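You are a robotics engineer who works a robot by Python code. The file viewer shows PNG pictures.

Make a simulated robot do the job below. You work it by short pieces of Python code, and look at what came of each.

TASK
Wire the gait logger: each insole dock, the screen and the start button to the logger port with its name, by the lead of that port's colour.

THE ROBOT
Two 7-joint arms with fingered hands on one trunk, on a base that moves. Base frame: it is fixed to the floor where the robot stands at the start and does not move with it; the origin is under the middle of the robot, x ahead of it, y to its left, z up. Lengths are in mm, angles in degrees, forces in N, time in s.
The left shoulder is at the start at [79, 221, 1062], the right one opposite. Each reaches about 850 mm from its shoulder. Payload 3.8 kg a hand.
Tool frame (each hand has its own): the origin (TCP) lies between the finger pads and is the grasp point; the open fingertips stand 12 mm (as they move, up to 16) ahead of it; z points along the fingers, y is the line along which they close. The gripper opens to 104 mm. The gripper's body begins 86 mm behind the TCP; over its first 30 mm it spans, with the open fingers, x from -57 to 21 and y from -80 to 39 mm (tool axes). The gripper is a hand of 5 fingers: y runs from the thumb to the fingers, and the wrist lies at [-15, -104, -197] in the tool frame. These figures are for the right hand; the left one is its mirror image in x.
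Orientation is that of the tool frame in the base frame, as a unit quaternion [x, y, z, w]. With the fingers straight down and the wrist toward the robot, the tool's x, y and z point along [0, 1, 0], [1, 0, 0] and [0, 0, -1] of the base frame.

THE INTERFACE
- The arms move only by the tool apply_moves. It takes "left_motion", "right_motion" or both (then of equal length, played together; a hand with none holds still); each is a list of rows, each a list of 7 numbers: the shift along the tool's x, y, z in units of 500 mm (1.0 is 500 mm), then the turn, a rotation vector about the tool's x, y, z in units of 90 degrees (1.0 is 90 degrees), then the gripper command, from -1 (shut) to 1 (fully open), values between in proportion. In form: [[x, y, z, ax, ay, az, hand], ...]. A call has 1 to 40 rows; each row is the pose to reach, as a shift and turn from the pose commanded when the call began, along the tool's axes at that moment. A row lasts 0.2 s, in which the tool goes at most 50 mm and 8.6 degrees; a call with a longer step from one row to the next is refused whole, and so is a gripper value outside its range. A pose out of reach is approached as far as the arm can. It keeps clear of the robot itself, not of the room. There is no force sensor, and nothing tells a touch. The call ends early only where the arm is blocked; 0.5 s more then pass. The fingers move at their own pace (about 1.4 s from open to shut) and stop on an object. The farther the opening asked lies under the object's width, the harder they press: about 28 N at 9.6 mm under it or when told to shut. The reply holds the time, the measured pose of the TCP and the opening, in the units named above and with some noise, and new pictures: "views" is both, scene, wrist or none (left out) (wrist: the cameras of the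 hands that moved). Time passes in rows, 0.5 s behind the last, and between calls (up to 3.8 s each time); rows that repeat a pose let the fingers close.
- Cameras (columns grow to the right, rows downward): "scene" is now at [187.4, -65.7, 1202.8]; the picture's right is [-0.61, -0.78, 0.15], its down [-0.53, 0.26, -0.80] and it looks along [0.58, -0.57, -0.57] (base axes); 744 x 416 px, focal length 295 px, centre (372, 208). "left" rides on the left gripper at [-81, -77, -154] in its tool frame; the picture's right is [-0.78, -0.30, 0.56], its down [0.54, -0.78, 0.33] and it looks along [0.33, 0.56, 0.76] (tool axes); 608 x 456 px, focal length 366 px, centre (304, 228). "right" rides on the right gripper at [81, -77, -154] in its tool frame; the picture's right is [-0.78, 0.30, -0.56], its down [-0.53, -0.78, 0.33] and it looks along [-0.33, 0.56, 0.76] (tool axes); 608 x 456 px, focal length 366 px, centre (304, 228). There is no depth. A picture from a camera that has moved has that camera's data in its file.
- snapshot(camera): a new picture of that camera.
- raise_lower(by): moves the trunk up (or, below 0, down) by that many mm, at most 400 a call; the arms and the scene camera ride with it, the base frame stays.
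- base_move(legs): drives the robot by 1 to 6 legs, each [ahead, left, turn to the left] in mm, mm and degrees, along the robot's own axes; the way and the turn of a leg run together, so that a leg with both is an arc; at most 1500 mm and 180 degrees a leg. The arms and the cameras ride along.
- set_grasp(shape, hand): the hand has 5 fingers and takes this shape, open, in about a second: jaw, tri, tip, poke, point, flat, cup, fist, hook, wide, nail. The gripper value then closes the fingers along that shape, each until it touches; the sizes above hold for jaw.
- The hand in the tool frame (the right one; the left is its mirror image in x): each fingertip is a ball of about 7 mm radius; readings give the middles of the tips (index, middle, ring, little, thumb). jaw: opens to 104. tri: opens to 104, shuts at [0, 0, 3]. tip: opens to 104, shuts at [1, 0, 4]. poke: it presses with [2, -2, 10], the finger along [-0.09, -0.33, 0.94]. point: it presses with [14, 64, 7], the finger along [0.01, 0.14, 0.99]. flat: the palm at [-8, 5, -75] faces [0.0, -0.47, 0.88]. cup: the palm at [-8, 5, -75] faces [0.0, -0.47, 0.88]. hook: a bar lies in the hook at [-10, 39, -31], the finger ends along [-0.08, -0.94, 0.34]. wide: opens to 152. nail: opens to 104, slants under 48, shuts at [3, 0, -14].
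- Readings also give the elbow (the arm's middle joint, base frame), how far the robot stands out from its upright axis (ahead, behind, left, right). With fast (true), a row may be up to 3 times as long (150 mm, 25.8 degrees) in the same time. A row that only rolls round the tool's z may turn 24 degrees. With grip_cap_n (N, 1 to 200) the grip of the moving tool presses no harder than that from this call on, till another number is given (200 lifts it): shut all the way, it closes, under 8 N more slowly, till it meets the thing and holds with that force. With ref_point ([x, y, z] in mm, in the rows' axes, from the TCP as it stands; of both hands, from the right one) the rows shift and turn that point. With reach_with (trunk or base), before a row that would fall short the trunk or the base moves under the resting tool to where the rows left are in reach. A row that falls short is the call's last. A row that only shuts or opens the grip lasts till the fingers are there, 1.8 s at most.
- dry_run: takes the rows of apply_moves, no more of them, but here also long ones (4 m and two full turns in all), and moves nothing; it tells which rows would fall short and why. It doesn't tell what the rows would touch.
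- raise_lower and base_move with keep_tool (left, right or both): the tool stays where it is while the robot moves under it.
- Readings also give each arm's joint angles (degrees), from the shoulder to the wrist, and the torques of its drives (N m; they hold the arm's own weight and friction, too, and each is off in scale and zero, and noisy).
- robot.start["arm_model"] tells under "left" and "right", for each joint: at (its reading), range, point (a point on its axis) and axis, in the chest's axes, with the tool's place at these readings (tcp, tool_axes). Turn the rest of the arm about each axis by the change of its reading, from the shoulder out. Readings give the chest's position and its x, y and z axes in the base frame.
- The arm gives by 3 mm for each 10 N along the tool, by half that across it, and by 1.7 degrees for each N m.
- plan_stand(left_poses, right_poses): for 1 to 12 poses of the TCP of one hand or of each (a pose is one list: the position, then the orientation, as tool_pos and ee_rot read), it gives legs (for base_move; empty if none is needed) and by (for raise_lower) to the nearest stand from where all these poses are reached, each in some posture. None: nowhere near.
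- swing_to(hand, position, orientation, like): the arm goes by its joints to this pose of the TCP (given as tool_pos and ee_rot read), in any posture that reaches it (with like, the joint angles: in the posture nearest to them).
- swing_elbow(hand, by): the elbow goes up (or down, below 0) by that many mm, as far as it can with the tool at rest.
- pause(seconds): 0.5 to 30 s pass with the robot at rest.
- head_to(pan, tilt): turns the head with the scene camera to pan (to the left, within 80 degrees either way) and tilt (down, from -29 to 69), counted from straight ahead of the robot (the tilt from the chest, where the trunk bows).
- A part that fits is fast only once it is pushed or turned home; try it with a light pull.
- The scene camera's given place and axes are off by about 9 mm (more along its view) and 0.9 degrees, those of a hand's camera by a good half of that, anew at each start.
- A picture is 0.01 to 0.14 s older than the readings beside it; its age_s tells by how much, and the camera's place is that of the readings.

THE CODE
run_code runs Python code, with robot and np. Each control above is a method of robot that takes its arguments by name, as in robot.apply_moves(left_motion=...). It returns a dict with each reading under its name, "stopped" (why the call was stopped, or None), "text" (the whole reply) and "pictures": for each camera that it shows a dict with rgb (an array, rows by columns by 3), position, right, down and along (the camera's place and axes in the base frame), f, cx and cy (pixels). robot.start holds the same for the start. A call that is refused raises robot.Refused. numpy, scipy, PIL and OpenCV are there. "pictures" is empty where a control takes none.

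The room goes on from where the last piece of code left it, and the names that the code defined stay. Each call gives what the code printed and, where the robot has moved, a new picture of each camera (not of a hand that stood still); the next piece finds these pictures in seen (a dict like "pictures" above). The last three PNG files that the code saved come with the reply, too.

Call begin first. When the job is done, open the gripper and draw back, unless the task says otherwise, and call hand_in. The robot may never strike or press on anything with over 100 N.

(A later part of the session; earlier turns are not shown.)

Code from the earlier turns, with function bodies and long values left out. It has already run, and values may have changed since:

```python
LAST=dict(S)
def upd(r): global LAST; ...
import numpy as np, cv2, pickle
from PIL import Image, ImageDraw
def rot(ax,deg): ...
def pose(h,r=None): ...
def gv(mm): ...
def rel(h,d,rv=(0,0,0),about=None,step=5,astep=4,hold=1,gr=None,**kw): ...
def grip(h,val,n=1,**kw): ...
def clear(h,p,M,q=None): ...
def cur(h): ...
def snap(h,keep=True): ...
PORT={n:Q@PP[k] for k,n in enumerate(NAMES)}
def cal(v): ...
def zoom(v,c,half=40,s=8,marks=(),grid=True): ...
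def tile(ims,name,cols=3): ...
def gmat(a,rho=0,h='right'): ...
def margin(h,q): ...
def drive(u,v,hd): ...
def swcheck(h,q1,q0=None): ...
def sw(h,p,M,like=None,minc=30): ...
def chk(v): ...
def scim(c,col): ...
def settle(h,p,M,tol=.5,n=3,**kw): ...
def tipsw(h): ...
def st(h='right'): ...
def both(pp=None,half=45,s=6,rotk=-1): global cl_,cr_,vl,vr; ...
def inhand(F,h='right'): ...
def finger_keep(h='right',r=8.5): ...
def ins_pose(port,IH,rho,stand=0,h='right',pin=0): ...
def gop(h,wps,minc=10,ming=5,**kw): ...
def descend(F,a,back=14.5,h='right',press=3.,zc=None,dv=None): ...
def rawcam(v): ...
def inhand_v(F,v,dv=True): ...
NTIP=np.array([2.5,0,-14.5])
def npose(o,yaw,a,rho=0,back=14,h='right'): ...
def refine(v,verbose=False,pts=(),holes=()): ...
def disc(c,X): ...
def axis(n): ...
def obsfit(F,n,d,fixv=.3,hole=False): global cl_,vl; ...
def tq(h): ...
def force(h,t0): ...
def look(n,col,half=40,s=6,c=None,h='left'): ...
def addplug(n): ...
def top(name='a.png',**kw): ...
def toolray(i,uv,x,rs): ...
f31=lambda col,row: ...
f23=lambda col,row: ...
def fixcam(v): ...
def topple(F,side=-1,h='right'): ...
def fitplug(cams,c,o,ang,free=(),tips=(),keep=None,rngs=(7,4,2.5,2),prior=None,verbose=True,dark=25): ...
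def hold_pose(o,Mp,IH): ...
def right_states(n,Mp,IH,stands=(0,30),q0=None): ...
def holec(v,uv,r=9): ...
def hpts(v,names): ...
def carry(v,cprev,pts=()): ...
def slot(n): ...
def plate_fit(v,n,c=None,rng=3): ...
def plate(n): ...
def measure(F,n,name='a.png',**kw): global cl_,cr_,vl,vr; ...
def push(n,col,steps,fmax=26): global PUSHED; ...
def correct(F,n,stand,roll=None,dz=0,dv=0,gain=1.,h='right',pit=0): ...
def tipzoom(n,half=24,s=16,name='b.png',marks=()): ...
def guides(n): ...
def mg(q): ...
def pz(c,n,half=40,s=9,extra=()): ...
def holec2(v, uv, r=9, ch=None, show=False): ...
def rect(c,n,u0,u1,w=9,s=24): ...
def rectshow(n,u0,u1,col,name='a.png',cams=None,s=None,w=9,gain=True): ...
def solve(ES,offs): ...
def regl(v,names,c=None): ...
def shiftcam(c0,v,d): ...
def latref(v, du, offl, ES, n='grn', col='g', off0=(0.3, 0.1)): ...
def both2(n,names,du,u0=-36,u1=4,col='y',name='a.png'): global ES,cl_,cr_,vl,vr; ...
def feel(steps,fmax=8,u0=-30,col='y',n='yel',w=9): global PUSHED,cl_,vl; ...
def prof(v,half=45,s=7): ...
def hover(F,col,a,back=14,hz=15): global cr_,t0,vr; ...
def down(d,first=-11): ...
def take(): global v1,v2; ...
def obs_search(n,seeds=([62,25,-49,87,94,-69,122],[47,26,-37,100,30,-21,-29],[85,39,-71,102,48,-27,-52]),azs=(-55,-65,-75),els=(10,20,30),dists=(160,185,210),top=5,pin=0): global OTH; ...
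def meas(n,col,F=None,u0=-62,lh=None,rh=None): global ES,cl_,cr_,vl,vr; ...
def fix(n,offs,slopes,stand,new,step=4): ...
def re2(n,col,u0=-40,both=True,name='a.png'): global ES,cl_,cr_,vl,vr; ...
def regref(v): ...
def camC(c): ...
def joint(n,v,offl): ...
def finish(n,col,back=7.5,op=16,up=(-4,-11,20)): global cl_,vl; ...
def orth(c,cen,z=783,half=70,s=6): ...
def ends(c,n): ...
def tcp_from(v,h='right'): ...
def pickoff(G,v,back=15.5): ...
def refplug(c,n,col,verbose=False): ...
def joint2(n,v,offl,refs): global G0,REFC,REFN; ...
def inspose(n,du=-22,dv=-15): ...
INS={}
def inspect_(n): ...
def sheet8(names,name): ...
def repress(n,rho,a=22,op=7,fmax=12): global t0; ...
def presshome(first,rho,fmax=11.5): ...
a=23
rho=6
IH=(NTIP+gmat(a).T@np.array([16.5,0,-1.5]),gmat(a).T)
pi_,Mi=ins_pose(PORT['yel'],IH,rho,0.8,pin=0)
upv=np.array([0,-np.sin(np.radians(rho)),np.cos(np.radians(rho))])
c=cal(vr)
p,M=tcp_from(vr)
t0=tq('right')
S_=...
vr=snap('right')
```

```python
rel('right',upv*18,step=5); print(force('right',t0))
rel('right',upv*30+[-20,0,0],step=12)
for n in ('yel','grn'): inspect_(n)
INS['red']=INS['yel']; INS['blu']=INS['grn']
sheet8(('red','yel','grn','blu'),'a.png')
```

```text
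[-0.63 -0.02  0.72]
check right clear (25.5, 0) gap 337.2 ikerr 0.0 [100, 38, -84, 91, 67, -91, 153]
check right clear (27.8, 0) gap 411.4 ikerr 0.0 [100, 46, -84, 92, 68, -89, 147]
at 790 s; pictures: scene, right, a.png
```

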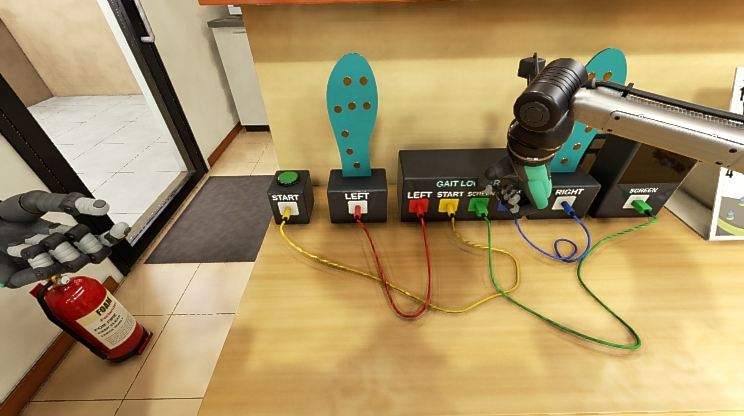

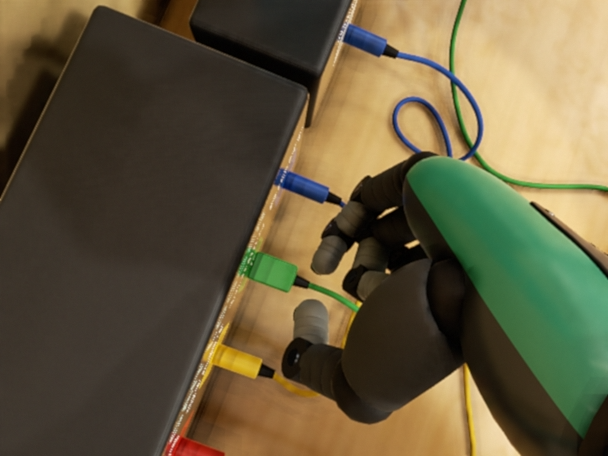

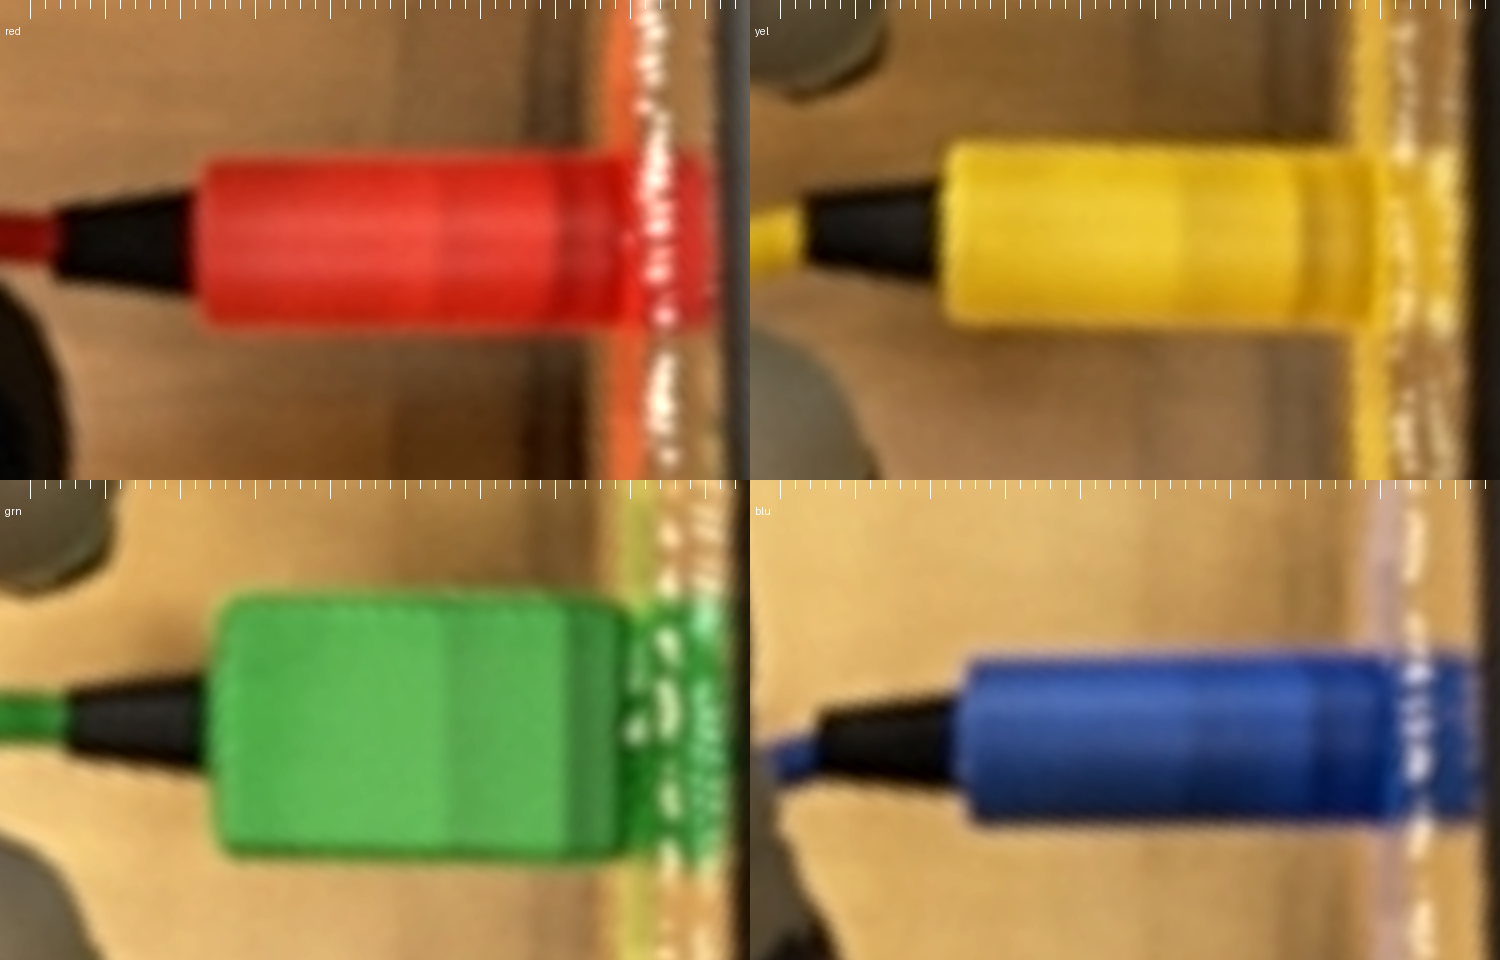

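```python
_,p,M,q=cur('right')
gop('right',[(p+[-50,-10,30],M),(np.array([660,-330,990.]),rot([0,0,1],65)@M)],minc=10)
drive(60,-160,0)
grip('right',1,n=2,grip_cap_n=200); grip('left',1,n=2)
upd(robot.pause(seconds=4))
v=snap('scene')
im=Image.fromarray(v['rgb']).crop((130,20,620,340)).resize((1470,960),Image.LANCZOS); im.save('a.png')
print(cur('left')[1],cur('right')[1],clear('left',*pose('left')),clear('right',*pose('right')))
```

```text
check right clear (28.5, 15) gap 443.7 ikerr 0.0 [106, 81, -71, 105, 99, -90, 62]
OFF right [ 663.08 -330.91  990.8 ] err [ 3.08 -0.91  0.8 ] 0.3

base [  60.52 -160.19   -0.74]
[516.25 109.62 987.9 ] [ 541.26 -494.33  990.4 ] (155.6, 8) (198.5, 15)
at 806 s; pictures: scene, right, left, a.png
```

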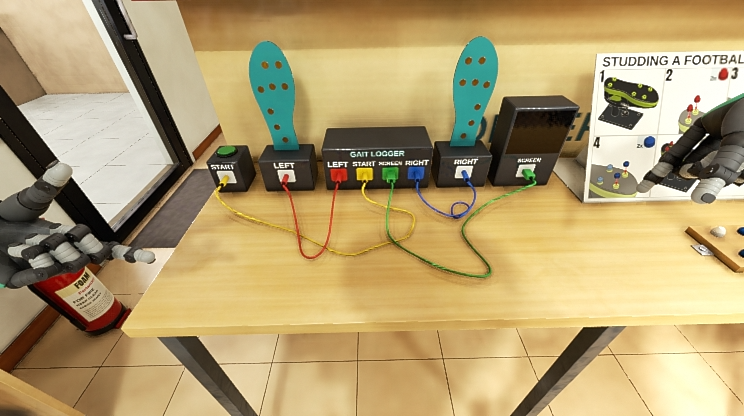

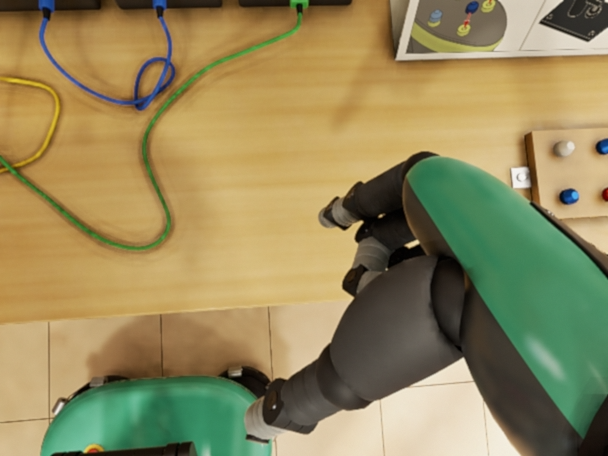

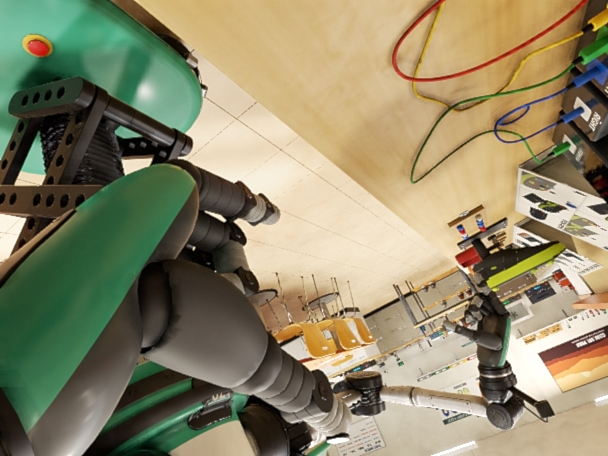

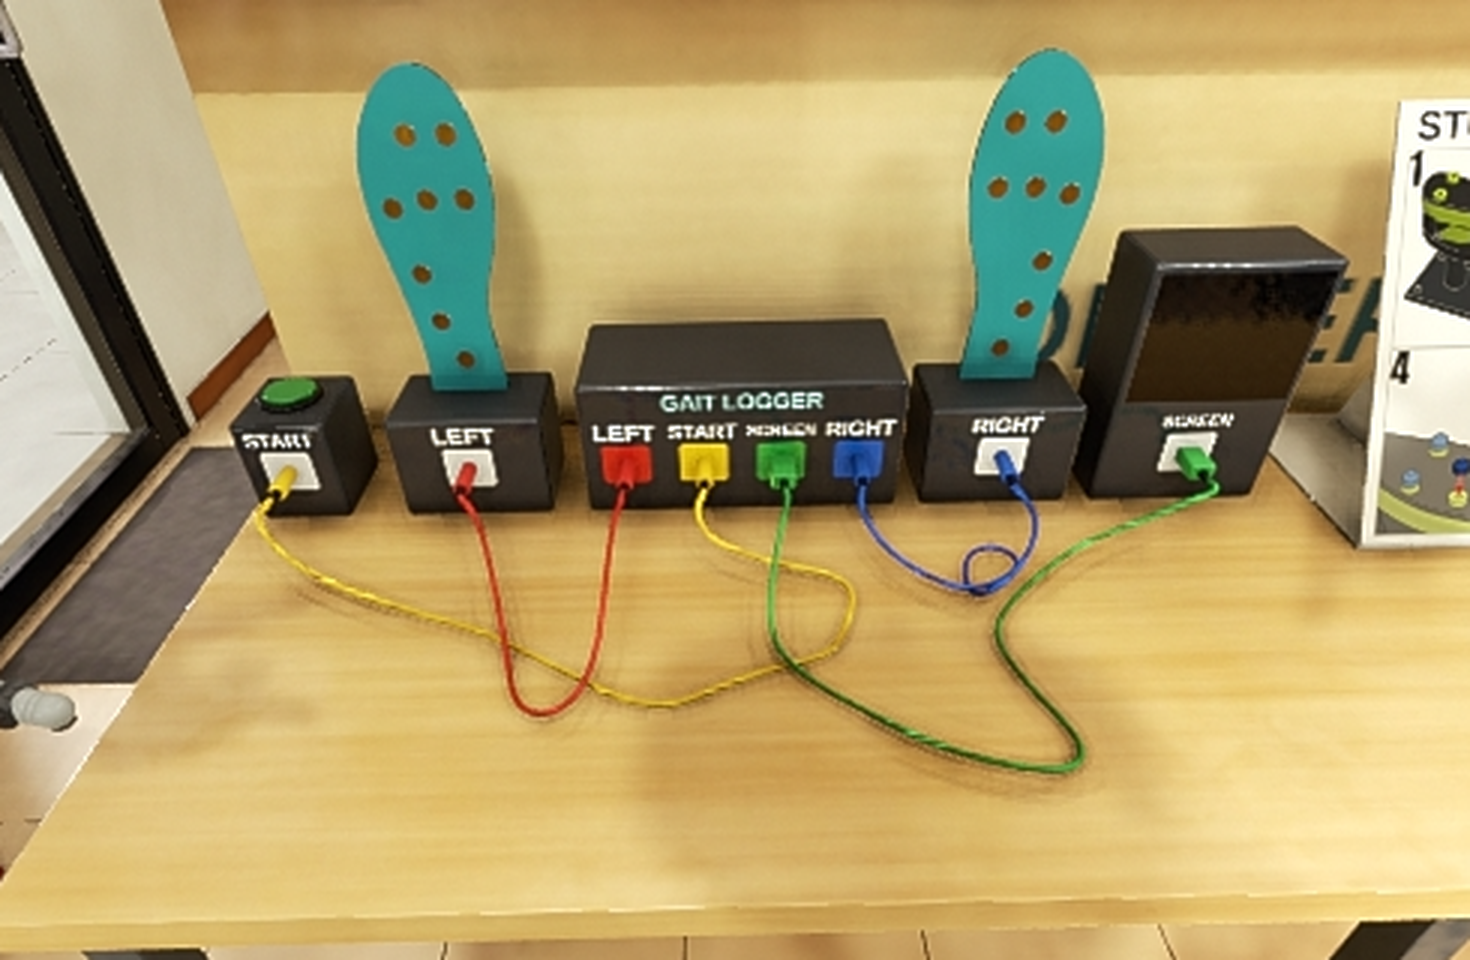

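Request:
hand_in()

```text
Handed in.
```

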